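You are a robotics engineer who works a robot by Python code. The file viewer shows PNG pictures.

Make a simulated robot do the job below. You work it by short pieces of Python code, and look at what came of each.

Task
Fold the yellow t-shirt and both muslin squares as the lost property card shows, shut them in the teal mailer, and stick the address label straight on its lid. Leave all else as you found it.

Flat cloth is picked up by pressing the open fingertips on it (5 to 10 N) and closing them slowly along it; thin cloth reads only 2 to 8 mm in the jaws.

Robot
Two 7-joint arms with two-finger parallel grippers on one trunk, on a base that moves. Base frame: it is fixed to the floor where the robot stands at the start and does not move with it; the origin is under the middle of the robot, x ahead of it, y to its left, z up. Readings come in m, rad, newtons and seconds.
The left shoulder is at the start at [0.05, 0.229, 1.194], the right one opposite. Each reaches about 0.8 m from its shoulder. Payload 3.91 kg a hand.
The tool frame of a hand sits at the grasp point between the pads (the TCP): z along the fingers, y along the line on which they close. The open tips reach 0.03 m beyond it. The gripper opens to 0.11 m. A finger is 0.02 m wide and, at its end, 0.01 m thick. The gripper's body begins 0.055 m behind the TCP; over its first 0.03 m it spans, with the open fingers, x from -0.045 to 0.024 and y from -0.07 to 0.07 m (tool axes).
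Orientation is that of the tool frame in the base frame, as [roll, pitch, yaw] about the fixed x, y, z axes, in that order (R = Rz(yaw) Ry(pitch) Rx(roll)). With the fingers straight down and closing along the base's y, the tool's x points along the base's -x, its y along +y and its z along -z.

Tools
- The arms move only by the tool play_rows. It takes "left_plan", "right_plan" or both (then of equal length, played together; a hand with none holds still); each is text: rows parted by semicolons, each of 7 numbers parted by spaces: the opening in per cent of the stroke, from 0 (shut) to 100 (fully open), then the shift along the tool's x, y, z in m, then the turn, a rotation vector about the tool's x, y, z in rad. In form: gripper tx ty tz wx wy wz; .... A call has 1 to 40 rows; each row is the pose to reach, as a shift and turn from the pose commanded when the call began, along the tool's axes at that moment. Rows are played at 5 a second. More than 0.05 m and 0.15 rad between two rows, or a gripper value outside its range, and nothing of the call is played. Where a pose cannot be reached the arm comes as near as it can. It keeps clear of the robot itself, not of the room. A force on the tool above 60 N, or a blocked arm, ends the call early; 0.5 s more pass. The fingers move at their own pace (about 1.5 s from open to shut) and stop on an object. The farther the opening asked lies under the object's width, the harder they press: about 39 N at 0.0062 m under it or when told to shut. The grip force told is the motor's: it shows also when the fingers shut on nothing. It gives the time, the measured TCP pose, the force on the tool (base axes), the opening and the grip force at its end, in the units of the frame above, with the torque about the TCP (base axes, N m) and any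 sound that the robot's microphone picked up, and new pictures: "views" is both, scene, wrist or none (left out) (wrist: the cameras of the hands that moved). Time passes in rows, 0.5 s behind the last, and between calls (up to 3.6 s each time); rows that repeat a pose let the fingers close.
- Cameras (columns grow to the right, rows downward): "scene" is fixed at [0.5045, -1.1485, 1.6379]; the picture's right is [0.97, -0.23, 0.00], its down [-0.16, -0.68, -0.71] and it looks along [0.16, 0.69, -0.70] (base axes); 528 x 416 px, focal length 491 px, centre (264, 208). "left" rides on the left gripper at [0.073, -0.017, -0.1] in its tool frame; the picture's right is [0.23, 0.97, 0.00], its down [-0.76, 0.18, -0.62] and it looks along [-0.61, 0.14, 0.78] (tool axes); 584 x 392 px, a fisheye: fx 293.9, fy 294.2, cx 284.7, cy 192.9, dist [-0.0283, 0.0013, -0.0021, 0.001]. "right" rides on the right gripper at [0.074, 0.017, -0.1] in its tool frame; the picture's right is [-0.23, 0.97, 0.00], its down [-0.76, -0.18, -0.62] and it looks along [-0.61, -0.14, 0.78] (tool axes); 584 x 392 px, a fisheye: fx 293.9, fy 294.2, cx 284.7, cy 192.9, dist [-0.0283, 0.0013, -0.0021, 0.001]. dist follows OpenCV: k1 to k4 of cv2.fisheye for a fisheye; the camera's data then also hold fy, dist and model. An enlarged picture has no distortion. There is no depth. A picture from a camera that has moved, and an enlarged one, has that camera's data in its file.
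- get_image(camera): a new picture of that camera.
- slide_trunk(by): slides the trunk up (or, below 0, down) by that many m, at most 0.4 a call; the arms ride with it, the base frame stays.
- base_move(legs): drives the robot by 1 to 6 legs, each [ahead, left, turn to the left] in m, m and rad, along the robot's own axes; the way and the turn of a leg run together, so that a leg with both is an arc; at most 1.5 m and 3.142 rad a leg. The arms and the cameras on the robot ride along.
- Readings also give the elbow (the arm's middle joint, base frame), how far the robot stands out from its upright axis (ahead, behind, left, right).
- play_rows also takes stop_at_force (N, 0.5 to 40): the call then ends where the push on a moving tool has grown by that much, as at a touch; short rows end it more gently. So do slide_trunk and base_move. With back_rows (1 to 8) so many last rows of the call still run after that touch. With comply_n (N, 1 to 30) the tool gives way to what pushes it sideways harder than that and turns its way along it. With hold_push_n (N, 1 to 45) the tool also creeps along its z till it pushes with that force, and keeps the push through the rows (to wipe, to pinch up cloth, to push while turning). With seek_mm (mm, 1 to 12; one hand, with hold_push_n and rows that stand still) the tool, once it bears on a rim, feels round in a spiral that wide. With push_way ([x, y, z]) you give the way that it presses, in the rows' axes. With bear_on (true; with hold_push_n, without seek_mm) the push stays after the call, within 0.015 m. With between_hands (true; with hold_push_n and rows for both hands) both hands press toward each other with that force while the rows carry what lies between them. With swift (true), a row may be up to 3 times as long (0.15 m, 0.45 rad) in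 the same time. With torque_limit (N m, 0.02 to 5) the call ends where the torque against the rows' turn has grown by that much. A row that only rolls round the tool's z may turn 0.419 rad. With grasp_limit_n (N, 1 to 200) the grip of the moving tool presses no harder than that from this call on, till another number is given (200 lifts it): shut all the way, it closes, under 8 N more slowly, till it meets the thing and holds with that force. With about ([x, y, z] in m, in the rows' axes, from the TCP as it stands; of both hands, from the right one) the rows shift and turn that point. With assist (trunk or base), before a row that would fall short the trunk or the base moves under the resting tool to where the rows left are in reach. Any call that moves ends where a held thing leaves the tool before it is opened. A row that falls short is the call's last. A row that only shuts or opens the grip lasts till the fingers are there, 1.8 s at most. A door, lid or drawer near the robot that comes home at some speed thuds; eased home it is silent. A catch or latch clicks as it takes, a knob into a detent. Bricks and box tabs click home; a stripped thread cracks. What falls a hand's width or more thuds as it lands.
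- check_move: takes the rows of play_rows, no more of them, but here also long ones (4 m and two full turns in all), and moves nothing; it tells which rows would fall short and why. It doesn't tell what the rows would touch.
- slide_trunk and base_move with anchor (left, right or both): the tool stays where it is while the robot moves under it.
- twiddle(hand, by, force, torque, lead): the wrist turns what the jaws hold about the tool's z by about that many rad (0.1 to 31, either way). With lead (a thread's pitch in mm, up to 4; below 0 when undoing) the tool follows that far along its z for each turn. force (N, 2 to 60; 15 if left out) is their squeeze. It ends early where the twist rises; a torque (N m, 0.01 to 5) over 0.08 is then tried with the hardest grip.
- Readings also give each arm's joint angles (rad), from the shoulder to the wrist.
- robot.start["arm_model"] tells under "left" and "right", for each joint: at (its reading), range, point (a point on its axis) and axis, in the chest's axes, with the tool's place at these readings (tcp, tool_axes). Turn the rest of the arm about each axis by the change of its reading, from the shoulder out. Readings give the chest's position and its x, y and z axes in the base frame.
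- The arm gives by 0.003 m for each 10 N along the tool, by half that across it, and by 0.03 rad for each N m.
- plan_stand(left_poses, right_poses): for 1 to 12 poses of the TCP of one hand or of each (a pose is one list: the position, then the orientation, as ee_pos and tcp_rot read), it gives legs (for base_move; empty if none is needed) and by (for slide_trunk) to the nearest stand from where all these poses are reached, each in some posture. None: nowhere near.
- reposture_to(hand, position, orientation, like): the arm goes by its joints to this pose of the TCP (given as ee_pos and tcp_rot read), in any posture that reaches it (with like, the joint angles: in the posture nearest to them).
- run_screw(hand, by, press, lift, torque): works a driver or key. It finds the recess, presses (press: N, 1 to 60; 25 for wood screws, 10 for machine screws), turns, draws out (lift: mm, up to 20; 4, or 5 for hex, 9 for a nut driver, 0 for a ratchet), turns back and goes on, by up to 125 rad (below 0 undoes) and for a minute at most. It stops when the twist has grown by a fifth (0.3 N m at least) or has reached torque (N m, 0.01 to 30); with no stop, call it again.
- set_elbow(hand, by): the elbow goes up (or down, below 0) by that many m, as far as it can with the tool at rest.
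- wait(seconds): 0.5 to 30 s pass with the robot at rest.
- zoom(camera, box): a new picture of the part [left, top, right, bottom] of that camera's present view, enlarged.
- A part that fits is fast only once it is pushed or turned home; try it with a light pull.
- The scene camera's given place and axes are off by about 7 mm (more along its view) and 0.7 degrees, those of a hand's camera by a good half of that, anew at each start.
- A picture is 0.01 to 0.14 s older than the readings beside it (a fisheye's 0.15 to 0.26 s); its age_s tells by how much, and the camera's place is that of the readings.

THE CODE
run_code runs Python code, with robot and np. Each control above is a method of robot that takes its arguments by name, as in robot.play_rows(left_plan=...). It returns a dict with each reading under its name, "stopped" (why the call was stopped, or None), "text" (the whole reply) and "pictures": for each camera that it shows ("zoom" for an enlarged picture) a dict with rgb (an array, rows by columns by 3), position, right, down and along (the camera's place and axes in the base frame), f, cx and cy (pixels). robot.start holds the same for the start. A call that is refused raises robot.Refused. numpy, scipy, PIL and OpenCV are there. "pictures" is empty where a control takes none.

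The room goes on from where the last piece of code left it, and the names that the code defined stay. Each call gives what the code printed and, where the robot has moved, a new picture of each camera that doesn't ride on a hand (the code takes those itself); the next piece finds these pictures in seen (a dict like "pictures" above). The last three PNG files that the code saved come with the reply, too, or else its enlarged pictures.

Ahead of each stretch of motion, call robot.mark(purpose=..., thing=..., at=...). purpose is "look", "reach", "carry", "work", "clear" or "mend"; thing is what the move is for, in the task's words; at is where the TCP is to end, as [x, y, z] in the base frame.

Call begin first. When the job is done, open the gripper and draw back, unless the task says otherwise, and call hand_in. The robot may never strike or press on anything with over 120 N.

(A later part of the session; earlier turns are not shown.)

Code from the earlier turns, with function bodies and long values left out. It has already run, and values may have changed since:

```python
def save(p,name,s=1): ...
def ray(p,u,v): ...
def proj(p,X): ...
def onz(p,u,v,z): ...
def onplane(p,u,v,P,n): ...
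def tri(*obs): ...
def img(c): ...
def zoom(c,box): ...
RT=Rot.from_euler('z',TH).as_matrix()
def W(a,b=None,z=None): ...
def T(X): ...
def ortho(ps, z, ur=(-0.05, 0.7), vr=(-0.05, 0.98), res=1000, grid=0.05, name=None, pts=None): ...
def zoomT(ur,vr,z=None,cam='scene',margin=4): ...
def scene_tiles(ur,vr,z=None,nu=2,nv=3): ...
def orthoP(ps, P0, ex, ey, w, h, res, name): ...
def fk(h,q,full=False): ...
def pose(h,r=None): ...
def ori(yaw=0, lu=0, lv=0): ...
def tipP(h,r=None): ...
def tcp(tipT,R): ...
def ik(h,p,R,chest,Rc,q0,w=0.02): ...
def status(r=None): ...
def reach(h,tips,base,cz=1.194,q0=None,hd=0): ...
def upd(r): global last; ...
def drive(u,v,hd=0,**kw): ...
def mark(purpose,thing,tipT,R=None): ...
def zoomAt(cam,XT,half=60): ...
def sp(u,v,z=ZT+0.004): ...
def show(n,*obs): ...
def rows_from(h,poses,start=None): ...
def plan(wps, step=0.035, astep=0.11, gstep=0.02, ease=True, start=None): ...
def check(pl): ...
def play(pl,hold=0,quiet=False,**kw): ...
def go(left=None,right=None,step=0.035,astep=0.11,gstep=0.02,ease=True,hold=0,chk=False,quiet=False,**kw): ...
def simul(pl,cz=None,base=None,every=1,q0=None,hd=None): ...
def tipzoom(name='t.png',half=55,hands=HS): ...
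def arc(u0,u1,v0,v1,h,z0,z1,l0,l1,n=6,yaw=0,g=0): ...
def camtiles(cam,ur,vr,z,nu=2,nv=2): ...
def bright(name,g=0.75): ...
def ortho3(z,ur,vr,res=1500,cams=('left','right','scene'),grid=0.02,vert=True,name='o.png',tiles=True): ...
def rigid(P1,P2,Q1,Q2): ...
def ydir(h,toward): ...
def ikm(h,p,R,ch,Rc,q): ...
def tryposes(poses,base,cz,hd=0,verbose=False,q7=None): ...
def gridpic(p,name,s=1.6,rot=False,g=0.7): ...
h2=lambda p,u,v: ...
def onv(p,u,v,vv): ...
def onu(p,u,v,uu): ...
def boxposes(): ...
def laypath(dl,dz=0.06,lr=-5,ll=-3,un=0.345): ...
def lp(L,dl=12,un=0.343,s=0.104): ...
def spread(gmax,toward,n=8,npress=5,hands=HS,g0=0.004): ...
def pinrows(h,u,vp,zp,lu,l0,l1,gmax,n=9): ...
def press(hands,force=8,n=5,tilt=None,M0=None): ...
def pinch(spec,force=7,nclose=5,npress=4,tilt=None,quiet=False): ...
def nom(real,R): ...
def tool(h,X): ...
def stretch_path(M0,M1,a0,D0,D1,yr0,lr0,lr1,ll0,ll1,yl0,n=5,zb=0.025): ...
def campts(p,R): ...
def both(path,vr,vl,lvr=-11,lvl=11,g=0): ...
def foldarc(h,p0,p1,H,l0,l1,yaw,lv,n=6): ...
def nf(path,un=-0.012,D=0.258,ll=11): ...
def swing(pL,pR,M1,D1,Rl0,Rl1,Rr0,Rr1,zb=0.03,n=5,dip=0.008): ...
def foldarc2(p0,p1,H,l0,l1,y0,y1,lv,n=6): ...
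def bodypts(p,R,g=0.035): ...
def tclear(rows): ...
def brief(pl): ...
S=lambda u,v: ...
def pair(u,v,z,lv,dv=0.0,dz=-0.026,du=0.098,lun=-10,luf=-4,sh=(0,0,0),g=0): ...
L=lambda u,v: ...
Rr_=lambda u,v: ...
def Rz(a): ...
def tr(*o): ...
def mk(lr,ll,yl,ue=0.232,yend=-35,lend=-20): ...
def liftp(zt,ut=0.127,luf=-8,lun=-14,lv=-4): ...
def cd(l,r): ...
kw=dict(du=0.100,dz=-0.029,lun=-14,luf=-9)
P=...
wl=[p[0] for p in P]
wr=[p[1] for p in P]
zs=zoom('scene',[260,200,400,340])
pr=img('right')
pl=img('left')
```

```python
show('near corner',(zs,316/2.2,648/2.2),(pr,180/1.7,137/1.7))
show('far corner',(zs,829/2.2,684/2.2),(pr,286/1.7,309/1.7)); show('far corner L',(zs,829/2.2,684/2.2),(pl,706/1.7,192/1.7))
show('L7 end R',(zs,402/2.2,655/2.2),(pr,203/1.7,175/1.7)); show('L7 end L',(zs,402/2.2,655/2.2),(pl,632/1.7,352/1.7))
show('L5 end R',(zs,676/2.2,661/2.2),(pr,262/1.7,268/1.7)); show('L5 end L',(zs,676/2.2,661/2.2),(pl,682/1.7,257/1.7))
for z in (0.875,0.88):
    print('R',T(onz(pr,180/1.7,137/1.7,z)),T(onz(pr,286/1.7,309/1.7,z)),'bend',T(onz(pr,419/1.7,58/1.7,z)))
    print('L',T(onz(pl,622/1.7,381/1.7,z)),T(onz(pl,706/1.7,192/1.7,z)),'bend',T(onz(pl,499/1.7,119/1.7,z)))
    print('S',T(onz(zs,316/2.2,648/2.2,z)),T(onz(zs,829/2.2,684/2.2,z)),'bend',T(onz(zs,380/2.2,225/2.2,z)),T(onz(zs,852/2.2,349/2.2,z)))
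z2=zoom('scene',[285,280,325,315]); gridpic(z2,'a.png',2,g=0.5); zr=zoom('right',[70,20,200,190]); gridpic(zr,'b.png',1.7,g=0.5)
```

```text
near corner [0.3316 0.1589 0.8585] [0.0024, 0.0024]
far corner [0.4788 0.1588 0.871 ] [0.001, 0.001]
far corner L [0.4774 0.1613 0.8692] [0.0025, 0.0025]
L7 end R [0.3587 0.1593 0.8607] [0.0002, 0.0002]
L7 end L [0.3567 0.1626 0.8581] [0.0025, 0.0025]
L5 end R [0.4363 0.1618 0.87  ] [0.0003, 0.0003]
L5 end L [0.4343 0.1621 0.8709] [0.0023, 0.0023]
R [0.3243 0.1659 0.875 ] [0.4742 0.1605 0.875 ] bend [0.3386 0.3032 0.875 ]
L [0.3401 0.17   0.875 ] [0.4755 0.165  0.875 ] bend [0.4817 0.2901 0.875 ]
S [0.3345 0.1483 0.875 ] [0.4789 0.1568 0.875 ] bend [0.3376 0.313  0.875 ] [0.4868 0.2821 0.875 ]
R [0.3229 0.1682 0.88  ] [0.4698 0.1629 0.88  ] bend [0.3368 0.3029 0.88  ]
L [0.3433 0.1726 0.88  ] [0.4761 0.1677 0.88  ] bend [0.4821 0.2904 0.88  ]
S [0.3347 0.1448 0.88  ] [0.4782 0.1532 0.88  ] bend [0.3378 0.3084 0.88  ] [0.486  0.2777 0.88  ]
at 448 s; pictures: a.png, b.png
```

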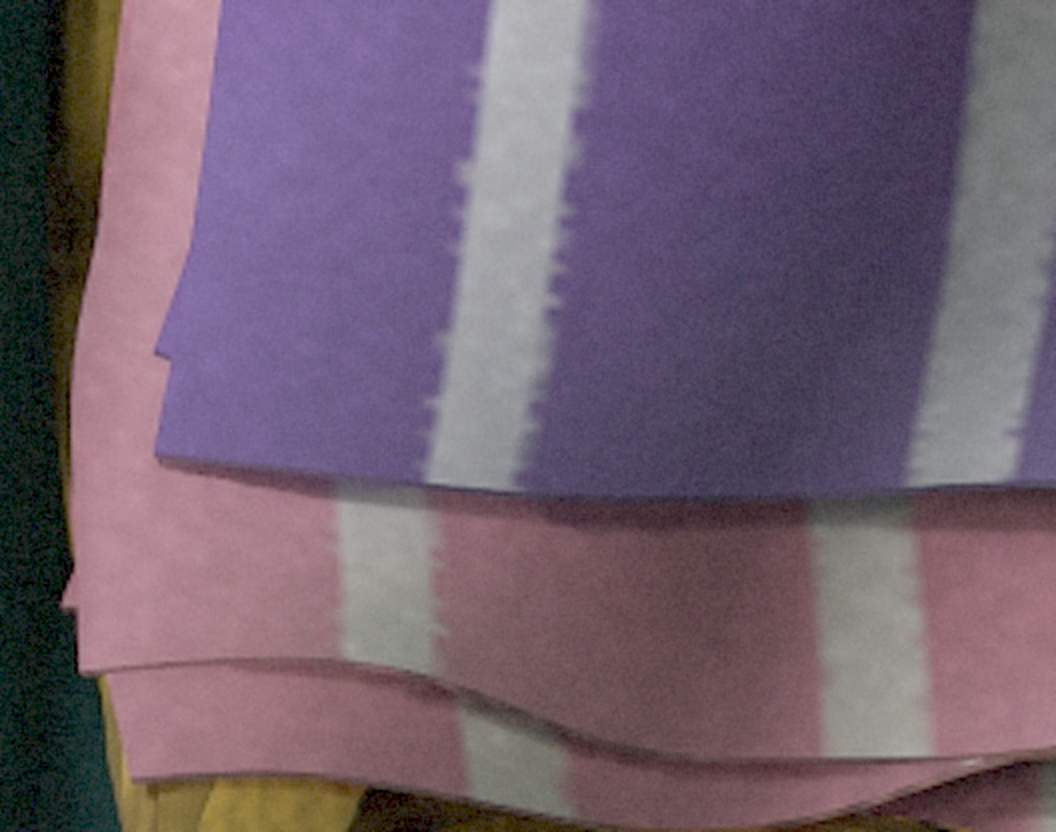

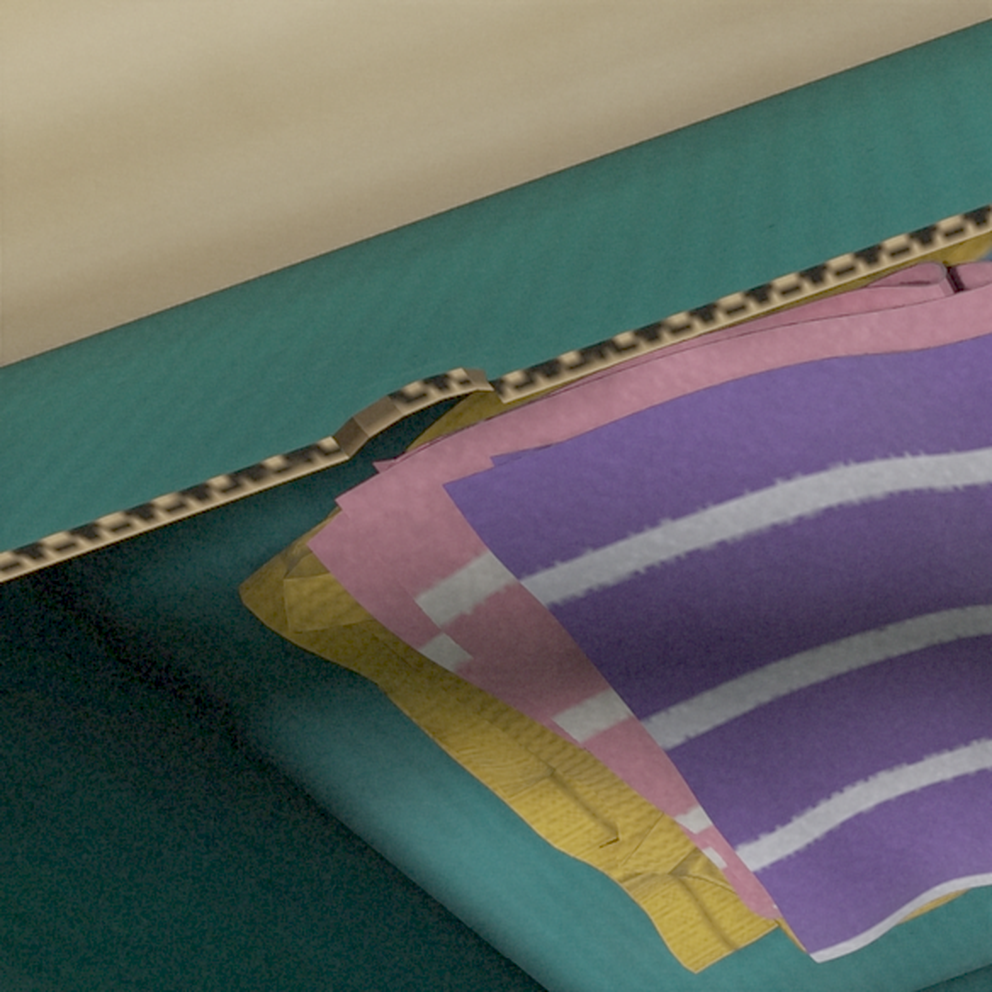

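```python
P=[pair(0.349,0.299,1.002,-13,du=0.101,dv=0.0,dz=-0.029,lun=-14,luf=-9),
   pair(0.346,0.274,0.976,-13,du=0.104,dv=0.010,dz=-0.027,lun=-13,luf=-9),
   pair(0.342,0.236,0.945,-12,du=0.108,dv=0.020,dz=-0.020,lun=-12,luf=-8),
   pair(0.339,0.204,0.913,-12,du=0.111,dv=0.028,dz=-0.010,lun=-11,luf=-8),
   pair(0.338,0.185,0.888,-12,du=0.112,dv=0.031,dz=-0.001,lun=-11,luf=-7)]
wl=[p[0] for p in P]; wr=[p[1] for p in P]
print([round(cd(*p),4) for p in P]); print(brief(plan({'left':wl,'right':wr},step=0.016)))
R=RT.T@wr[-1][1]; t=np.array(wr[-1][0])
for s in (0.05,0.06,0.07,0.085):
    print('right finger front side',t-s*R[:,2]+0.012*R[:,0])
print('right body low corners',[ (t-0.085*R[:,2]+0.024*R[:,0]+y*R[:,1]).round(3) for y in (-0.07,0.07)])
R=RT.T@wl[-1][1]; print('cam far',np.array(wl[-1][0])+0.11*R[:,0]-0.13*R[:,2])
```

```text
[np.float64(0.1009), np.float64(0.103), np.float64(0.1044), np.float64(0.1052), np.float64(0.1043)]
(13, 'every row is in reach')
right finger front side [0.3167 0.1749 0.9337]
right finger front side [0.3149 0.1728 0.9433]
right finger front side [0.313  0.1708 0.9529]
right finger front side [0.3101 0.1677 0.9673]
right body low corners [array([0.3  , 0.099, 0.951]), array([0.297, 0.236, 0.98 ])]
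cam far [0.5433 0.216  1.0294]
at 448 s; pictures: scene
```

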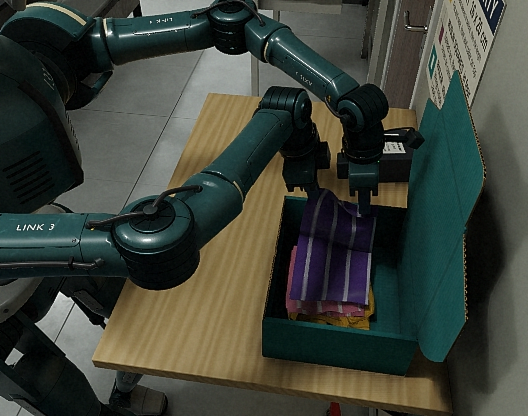

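```python
P[-1]=pair(0.338,0.185,0.888,-11,du=0.112,dv=0.031,dz=-0.001,lun=-10,luf=-7)
wl=[p[0] for p in P]; wr=[p[1] for p in P]
mark('work','purple muslin square',wr[-1][0],wr[-1][1])
go(left=wl,right=wr,step=0.016)
```

```text
left joints allow a turn about the tool's z of: [3.665, -2.269]
right joints allow a turn about the tool's z of: [5.411, -1.047]
left tip [0.4487 0.2164 0.8865] z [ 0.12 -0.01 -0.99] x [0.99 0.   0.12] gap 0.0038 grip 14.6 F [-0.9 -1.4 -0.4] 
    q [ 1.47  0.13 -1.84  0.86 -1.53  1.2   0.74] elb [0.193 0.396 1.185]
right tip [0.3393 0.1851 0.8881] z [ 0.18  0.19 -0.97] x [-0.98  0.02 -0.18] gap 0.0021 grip 39.6 F [1.5 1.  0.8] 
    q [ 1.38  0.21 -1.7   1.42 -1.85  1.14 -1.87] elb [ 0.185 -0.128  1.161]
base [-0.1659  0.1472] -0.1 chest z 1.2214 t 450.7 stopped None
at 451 s; pictures: scene
```

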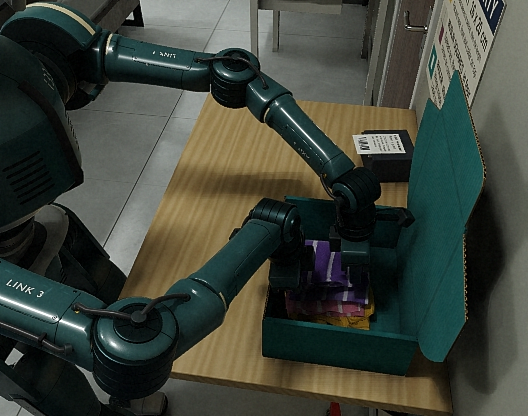

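```python
zs=zoom('scene',[270,225,390,335]); gridpic(zs,'a.png',2.2,g=0.5); pr=img('right'); pl=img('left'); gridpic(pr,'b.png',1.7,g=0.5); gridpic(pl,'c.png',1.7,g=0.5)
```

```text
at 451 s; pictures: a.png, b.png, c.png
```

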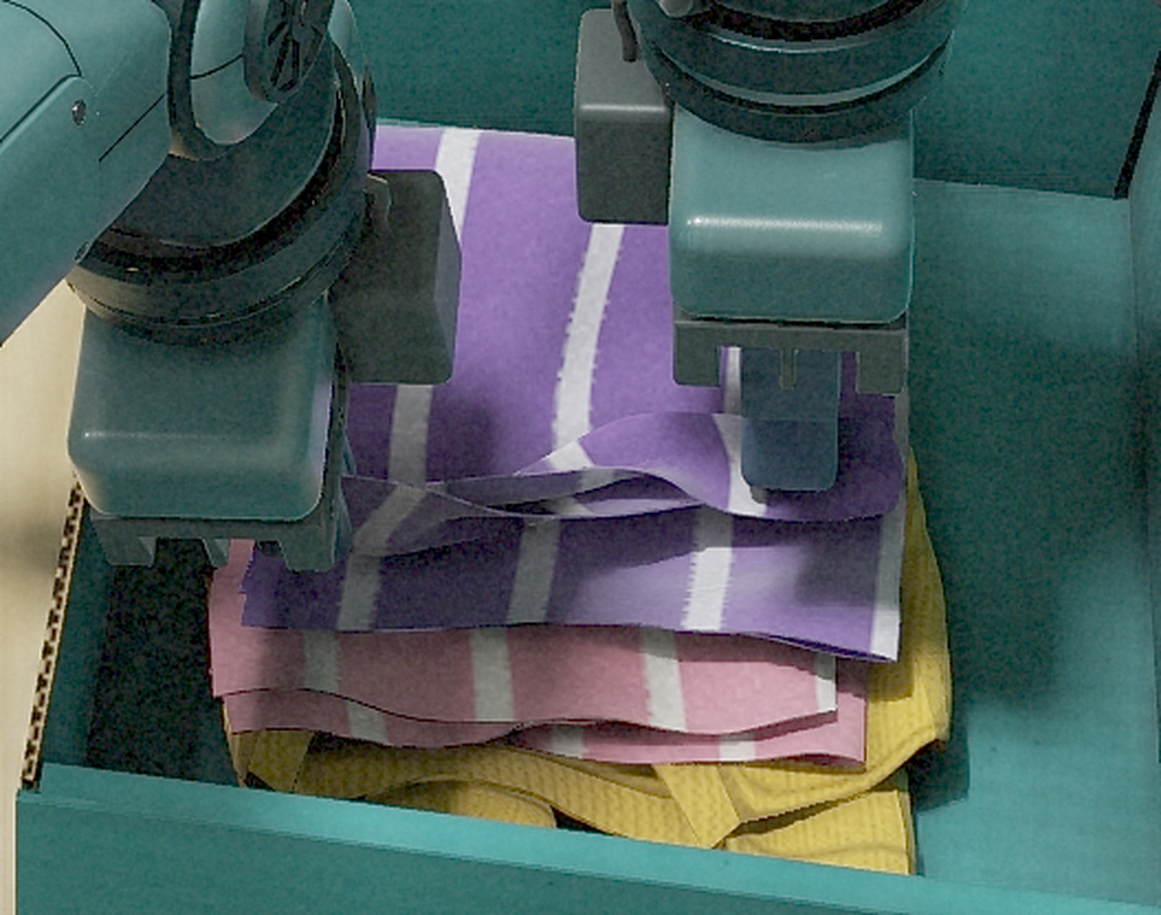

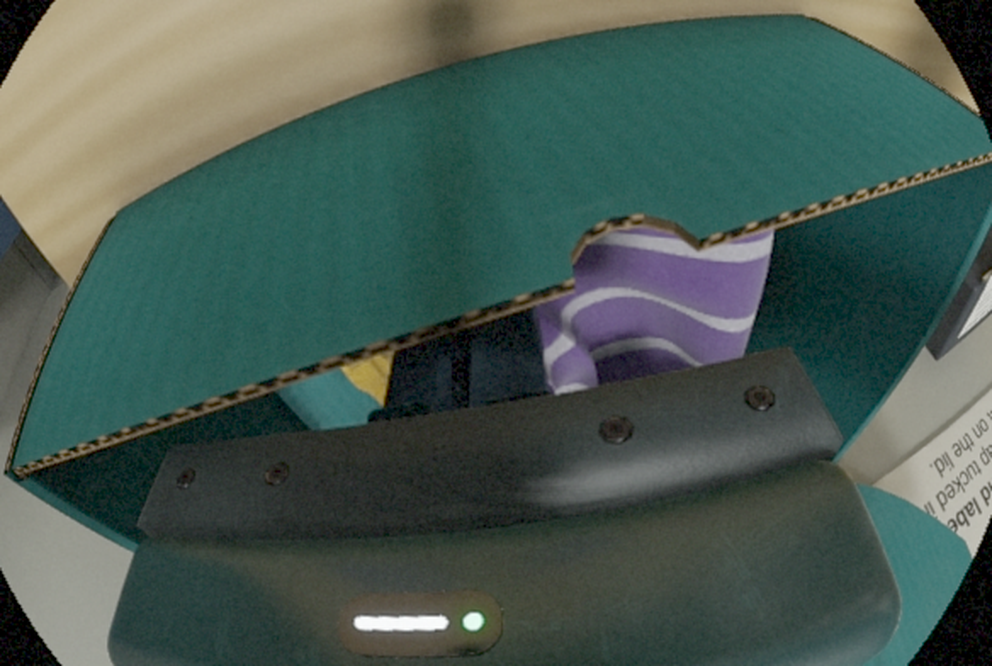

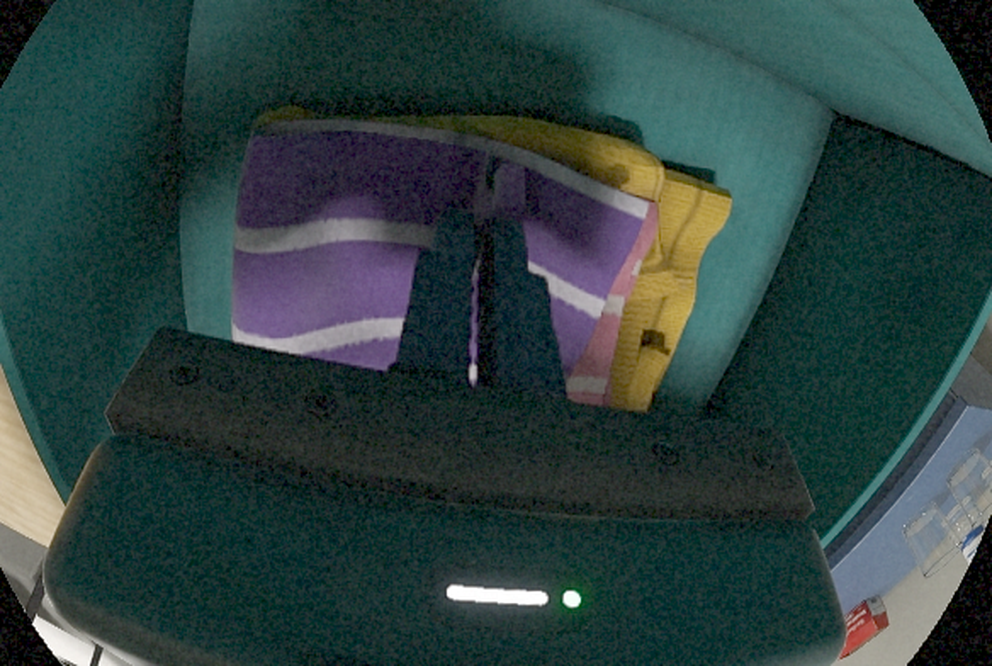

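```python
print('end',T(onz(pl,647/1.7,205/1.7,0.87)),T(onz(pl,604/1.7,310/1.7,0.868)),'crease',T(onz(pl,252/1.7,128/1.7,0.875)))
Rl=ori(180,-7,0)
go(left=[((0.447,0.2155,0.876),Rl,0)],step=0.006,quiet=True)
p,R=pose('left')
r=play({'left':[(p,R,0)]*7},hold_push_n=5)
```

```text
end [0.4728 0.1633 0.87  ] [0.4293 0.1639 0.868 ] crease [0.4742 0.2953 0.875 ]
left joints allow a turn about the tool's z of: [3.665, -2.269]
left tip [0.4473 0.2147 0.8714] z [ 0.12 -0.01 -0.99] x [ 0.99 -0.    0.12] gap 0.0038 grip 14.2 F [-1.8 -1.5  2.6] 
    q [ 1.44  0.12 -1.85  0.83 -1.55  1.17  0.75] elb [0.192 0.391 1.177]
right tip [0.3392 0.185  0.8881] z [ 0.18  0.19 -0.97] x [-0.98  0.02 -0.18] gap 0.0021 grip 39.2 F [1.5 0.9 0.5] 
    q [ 1.38  0.21 -1.7   1.42 -1.84  1.14 -1.87] elb [ 0.185 -0.128  1.161]
base [-0.1659  0.1472] -0.1 chest z 1.2215 t 453.4 stopped None
at 453 s; pictures: scene
```

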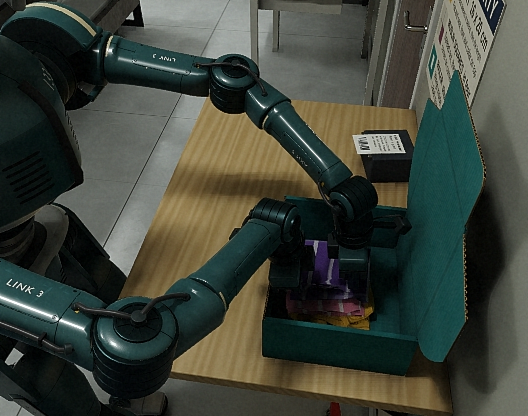

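```python
p,R=pose('left'); rows=[(p+RT@np.array([-0.002,0,0]),R,0)]*9
for i in range(1,7):
    g=0.004+0.045*i/6; rows.append((p+RT@np.array([-0.002+0.002*i/6,-(g-0.004)/2,0]),R,g))
rows.append(rows[-1])
mark('work','purple muslin square',(0.447,0.192,0.86),R)
r=play({'left':rows},hold_push_n=5.5)
zs=zoom('scene',[270,225,390,335]); gridpic(zs,'a.png',2.2,g=0.5); pl=img('left'); gridpic(pl,'c.png',1.7,g=0.5)
```

```text
left joints allow a turn about the tool's z of: [3.665, -2.269]
left tip [0.4497 0.1938 0.8618] z [ 0.13 -0.   -0.99] x [0.99 0.   0.13] gap 0.0493 grip 0.0 F [-0.5  0.1  2.4] 
    q [ 1.42  0.03 -1.85  0.73 -1.55  1.17  0.74] elb [0.191 0.365 1.168]
right tip [0.3391 0.1849 0.8883] z [ 0.17  0.19 -0.97] x [-0.98  0.02 -0.18] gap 0.0021 grip 39.0 F [0.6 0.3 0.7] 
    q [ 1.38  0.21 -1.7   1.42 -1.84  1.14 -1.87] elb [ 0.185 -0.128  1.161]
base [-0.1659  0.1472] -0.1 chest z 1.2215 t 456.8 stopped None
at 457 s; pictures: scene, a.png, c.png
```

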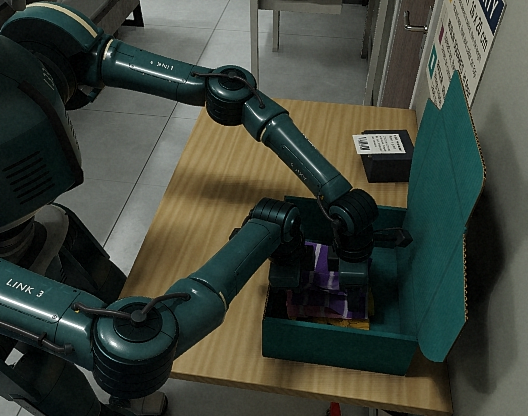

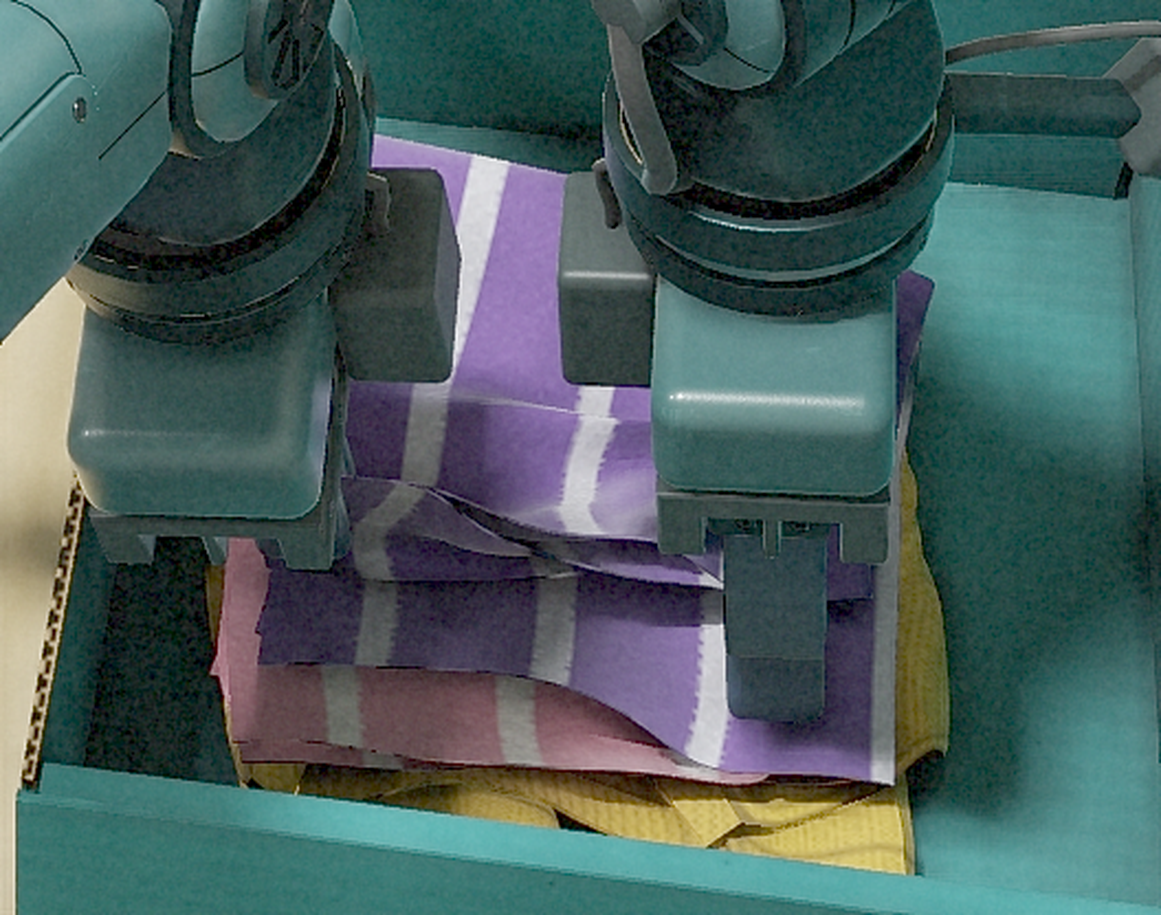

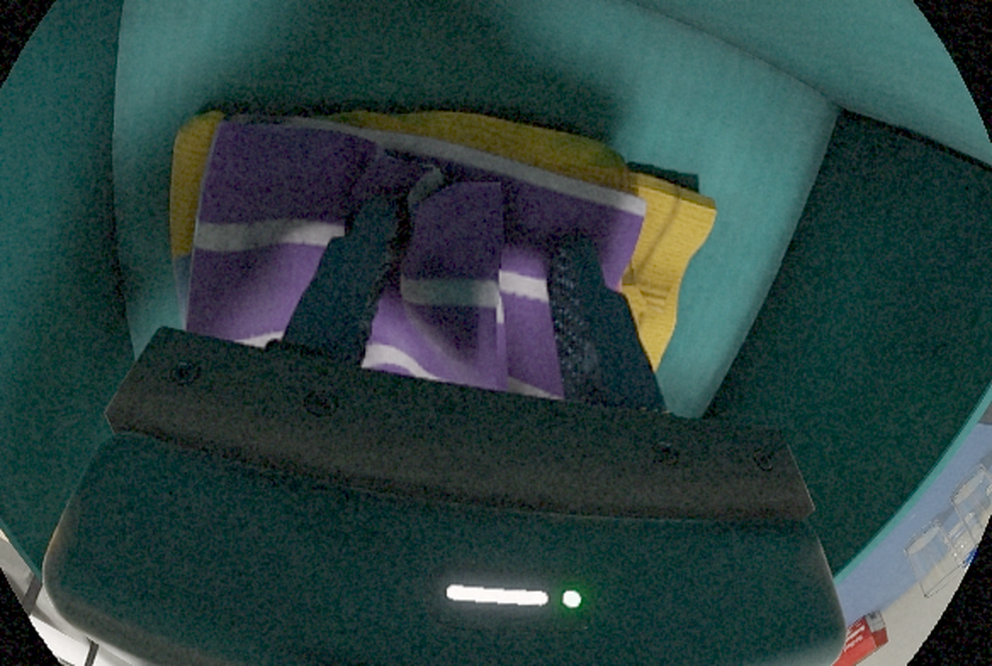

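```python
zl=zoom('left',[190,50,400,250]); gridpic(zl,'a.png',1.7,g=0.45)
z2=zoom('scene',[290,255,380,325]); gridpic(z2,'b.png',2.2,g=0.45)
for n,a,z in [('lower far corner',(644,200),0.858),('top far corner',(501,183),0.868),('crease far',(221,120),0.87),('stripe top end',(497,293),0.868),('ridge far',(440,170),0.875)]:
    print(n,T(onz(pl,a[0]/1.7,a[1]/1.7,z)))
show('top far corner',(pl,501/1.7,183/1.7),(zs,872/2.2,598/2.2)); show('lower far corner',(pl,644/1.7,200/1.7),(zs,894/2.2,784/2.2)); show('crease far',(pl,221/1.7,120/1.7),(zs,935/2.2,285/2.2))
print('near',T(onz(zs,257/2.2,664/2.2,0.86)))
```

```text
lower far corner [0.4781 0.1478 0.858 ]
top far corner [0.4745 0.1936 0.868 ]
crease far [0.4805 0.2753 0.87  ]
stripe top end [0.4411 0.1866 0.868 ]
ridge far [0.4763 0.2106 0.875 ]
top far corner [0.474  0.1906 0.8536] [0.0031, 0.0031]
lower far corner [0.4792 0.1433 0.8494] [0.003, 0.003]
crease far [0.4856 0.2666 0.8804] [0.0042, 0.0042]
near [0.3382 0.1464 0.86  ]
at 457 s; pictures: a.png, b.png
```

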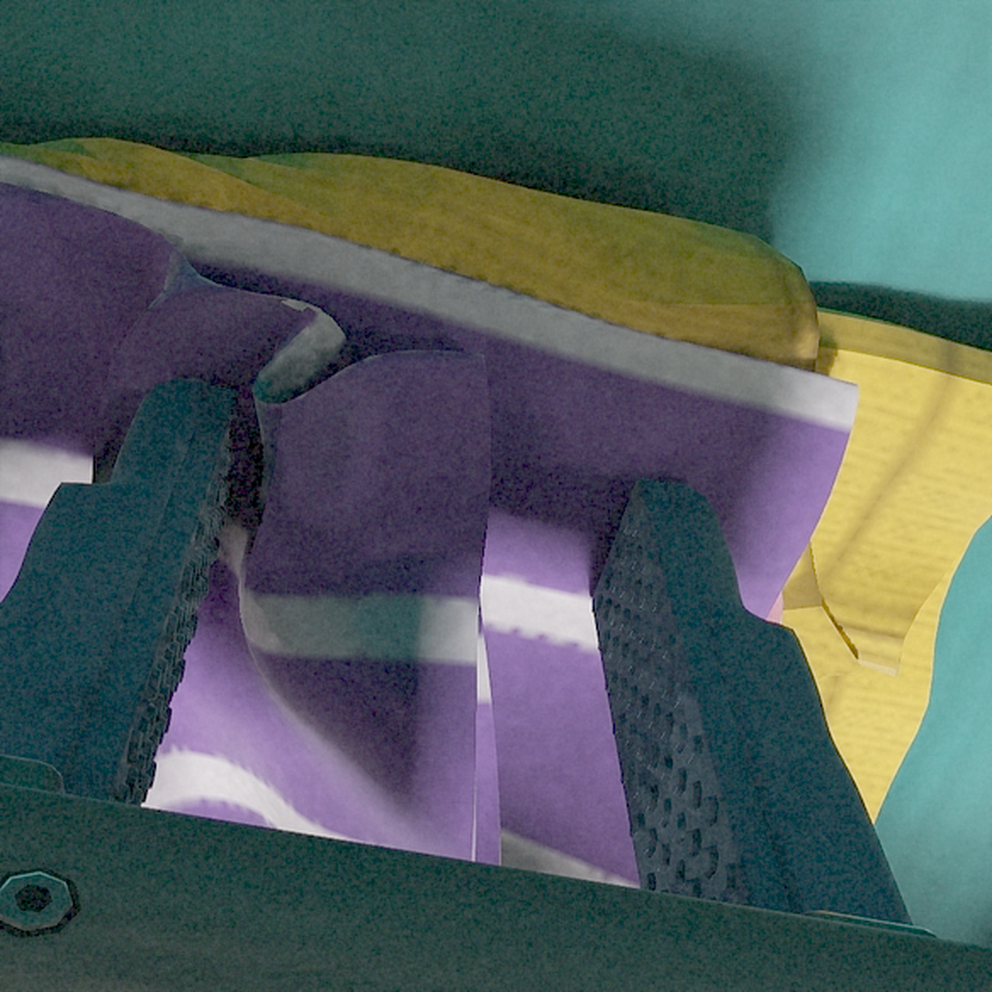

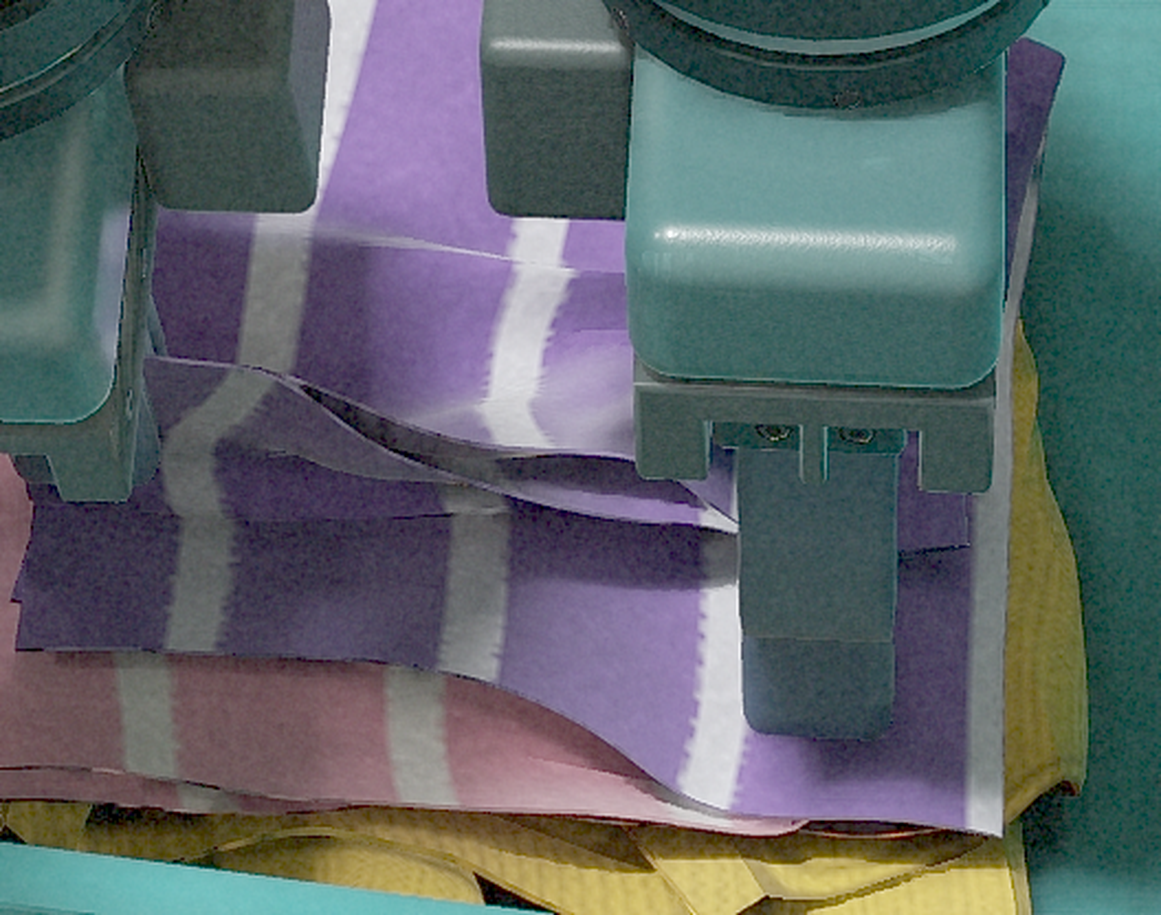

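```python
mark('mend','purple muslin square',(0.45,0.194,0.885),Rl)
go(left=[((0.45,0.194,0.885),Rl,0.049)],right=[((0.340,0.171,0.887),ori(0,-10,-11),0)],step=0.006)
```

```text
left joints allow a turn about the tool's z of: [3.665, -2.269]
right joints allow a turn about the tool's z of: [2.094, -1.047]
left tip [0.4496 0.1934 0.8836] z [ 0.12  0.   -0.99] x [ 0.99 -0.01  0.12] gap 0.0493 grip 0.0 F [ 0.1 -0.6 -0.3] 
    q [ 1.46  0.05 -1.84  0.77 -1.54  1.21  0.74] elb [0.193 0.37  1.18 ]
right tip [0.3403 0.1707 0.8865] z [ 0.17  0.19 -0.97] x [-0.98  0.02 -0.18] gap 0.0021 grip 39.2 F [0.5 0.1 0.9] 
    q [ 1.38  0.25 -1.7   1.44 -1.84  1.13 -1.89] elb [ 0.183 -0.141  1.161]
base [-0.1659  0.1472] -0.1 chest z 1.2214 t 458.5 stopped None
at 459 s; pictures: scene
```

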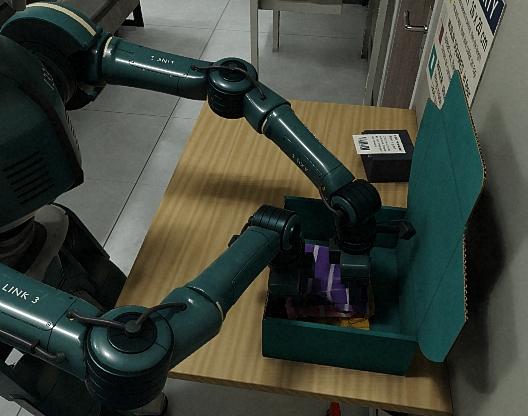

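```python
pl=img('left'); zl=zoom('left',[130,30,420,280]); gridpic(zl,'a.png',1.7,g=0.45)
zs=zoom('scene',[270,225,390,335]); gridpic(zs,'b.png',2.2,g=0.45)
```

```text
at 459 s; pictures: a.png, b.png
```

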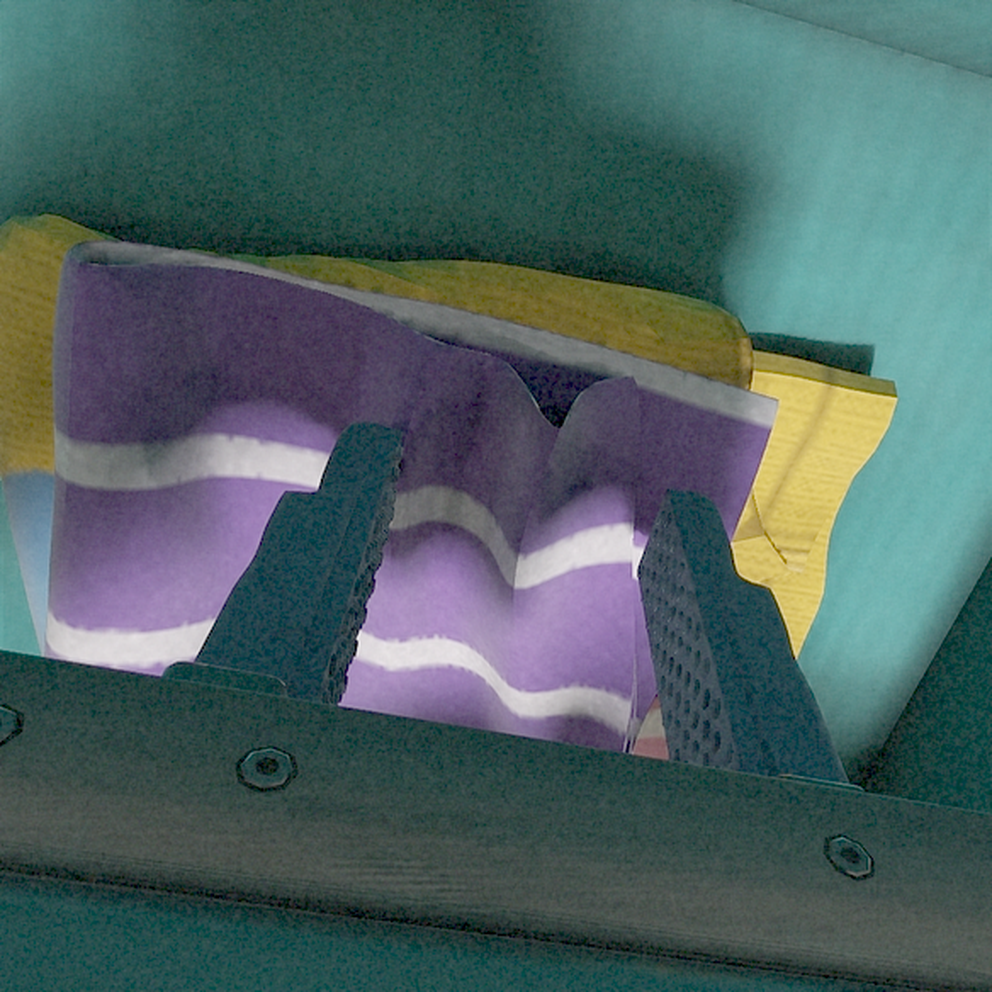

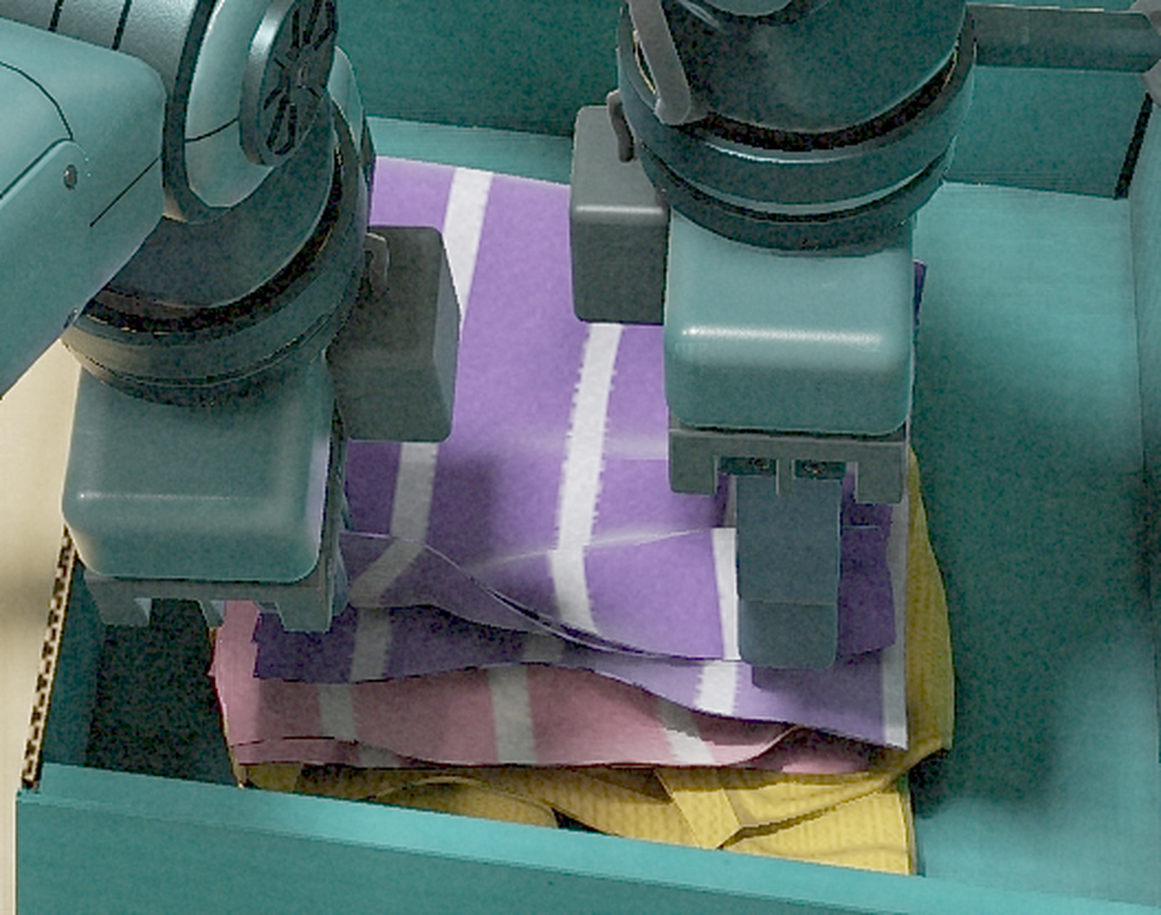

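```python
show('top far corner',(zl,635/1.7,377/1.7),(zs,895/2.2,645/2.2)); show('lower far corner',(zl,778/1.7,401/1.7),(zs,908/2.2,748/2.2))
show('ridge far',(zl,560/1.7,428/1.7),(zs,890/2.2,530/2.2)); show('ridge stripe',(zl,517/1.7,575/1.7),(zs,725/2.2,529/2.2)); show('stripe end',(zl,633/1.7,540/1.7),(zs,735/2.2,657/2.2))
show('crease far',(zl,72/1.7,250/1.7),(zs,927/2.2,262/2.2))
print('near',T(onz(zs,253/2.2,677/2.2,0.86)))
p,R=pose('left'); 
for s in (-1,1):
    X=p+0.039*R[:,2]+s*0.0247*R[:,1]+0.008*R[:,0]; print(T(X),proj(zl,X)*1.7,proj(zs,X)*2.2)
```

```text
top far corner [0.4785 0.1755 0.8572] [0.0031, 0.0031]
lower far corner [0.4807 0.1461 0.8599] [0.0031, 0.0031]
ridge far [0.473  0.1901 0.8818] [0.0044, 0.0044]
ridge stripe [0.438  0.1909 0.8743] [0.0034, 0.0034]
stripe end [0.4433 0.1662 0.8585] [0.0023, 0.0023]
crease far [0.4833 0.2699 0.8838] [0.0037, 0.0037]
near [0.3377 0.1428 0.86  ]
[0.4588 0.218  0.8757] [410.654  441.2536] [807.6552 430.3471]
[0.4585 0.1686 0.8756] [661.5149 494.7214] [804.3959 605.6561]
at 459 s; pictures: none, as the robot has not moved
```

```python
mark('mend','purple muslin square',(0.451,0.156,0.882),Rl)
go(left=[((0.451,0.156,0.882),Rl,0.049)],step=0.007)
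zl=zoom('left',[100,30,390,280]); gridpic(zl,'a.png',1.7,g=0.45)
zs=zoom('scene',[270,225,390,335]); gridpic(zs,'b.png',2.2,g=0.45)
```

```text
left joints allow a turn about the tool's z of: [3.665, -2.269]
left tip [0.4516 0.1559 0.8819] z [ 0.12  0.   -0.99] x [0.99 0.   0.12] gap 0.0493 grip 0.0 F [ 0.1 -0.5 -0.1] 
    q [ 1.43 -0.09 -1.82  0.59 -1.53  1.23  0.72] elb [0.188 0.326 1.173]
right tip [0.3402 0.1708 0.8868] z [ 0.17  0.19 -0.97] x [-0.98  0.02 -0.18] gap 0.0021 grip 39.3 F [0.5 0.4 0.9] 
    q [ 1.38  0.25 -1.7   1.44 -1.84  1.13 -1.89] elb [ 0.183 -0.141  1.161]
base [-0.1659  0.1472] -0.1 chest z 1.2214 t 460.6 stopped None
at 461 s; pictures: scene, a.png, b.png
```

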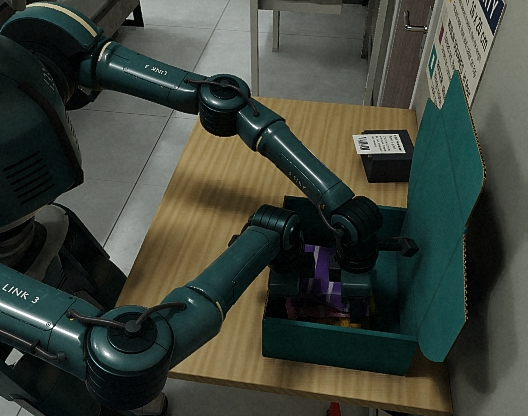

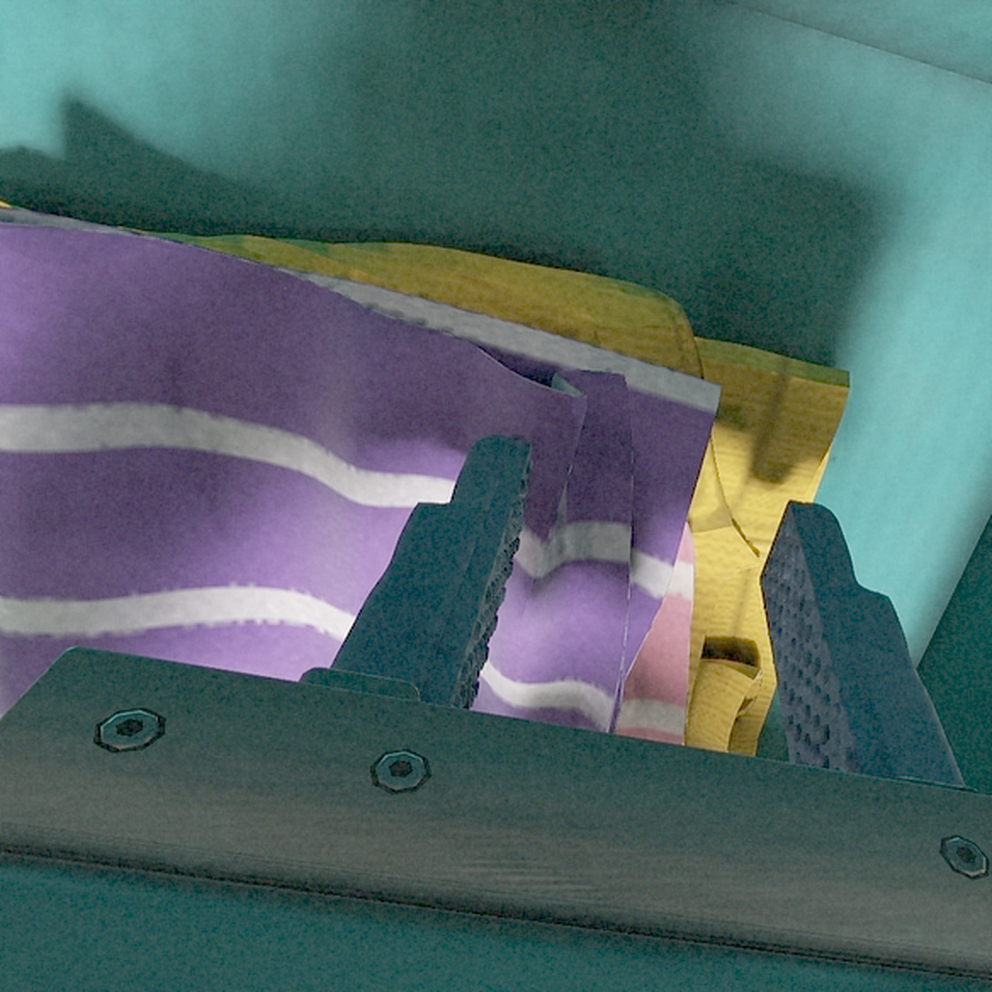

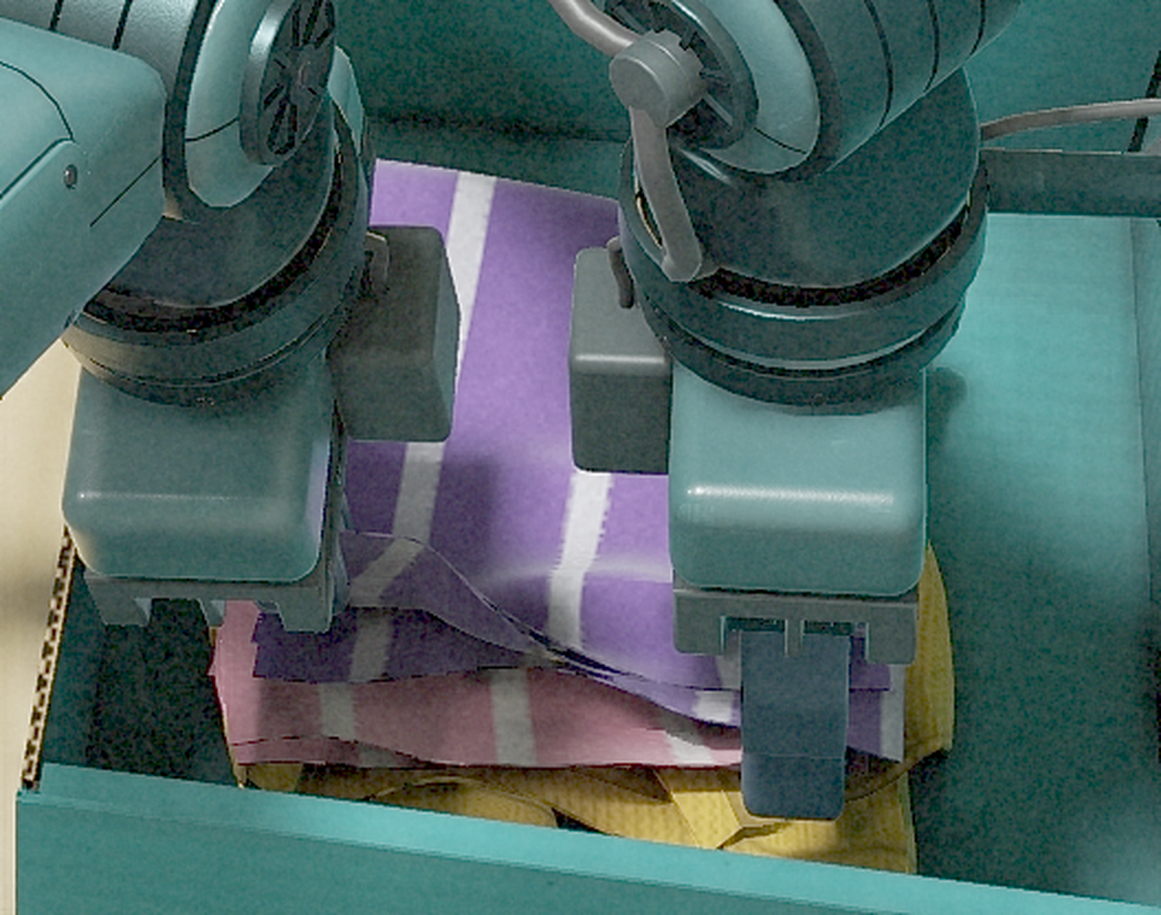

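```python
w_=[((0.452,0.135,0.881),ori(180,-7,2),0.049)]
b=brief(plan({'left':w_},step=0.007)); print(b)
mark('mend','purple muslin square',w_[0][0],Rl)
if b[1]=='every row is in reach': go(left=w_,step=0.007)
zl=zoom('left',[100,30,390,280]); gridpic(zl,'a.png',1.7,g=0.45)
zs=zoom('scene',[270,225,390,335]); gridpic(zs,'b.png',2.2,g=0.45)
```

```text
(5, 'every row is in reach')
left joints allow a turn about the tool's z of: [3.665, -2.269]
left tip [0.4516 0.1352 0.8811] z [ 0.13 -0.04 -0.99] x [0.99 0.   0.13] gap 0.0493 grip 0.1 F [ 0.1 -0.4  0. ] 
    q [ 1.41 -0.14 -1.8   0.53 -1.52  1.21  0.7 ] elb [0.184 0.311 1.169]
right tip [0.3403 0.1708 0.8868] z [ 0.17  0.19 -0.97] x [-0.98  0.02 -0.18] gap 0.0021 grip 38.8 F [0.3 0.2 0.8] 
    q [ 1.38  0.25 -1.7   1.44 -1.84  1.13 -1.89] elb [ 0.183 -0.141  1.161]
base [-0.1659  0.1472] -0.1 chest z 1.2214 t 461.9 stopped None
at 462 s; pictures: scene, a.png, b.png
```

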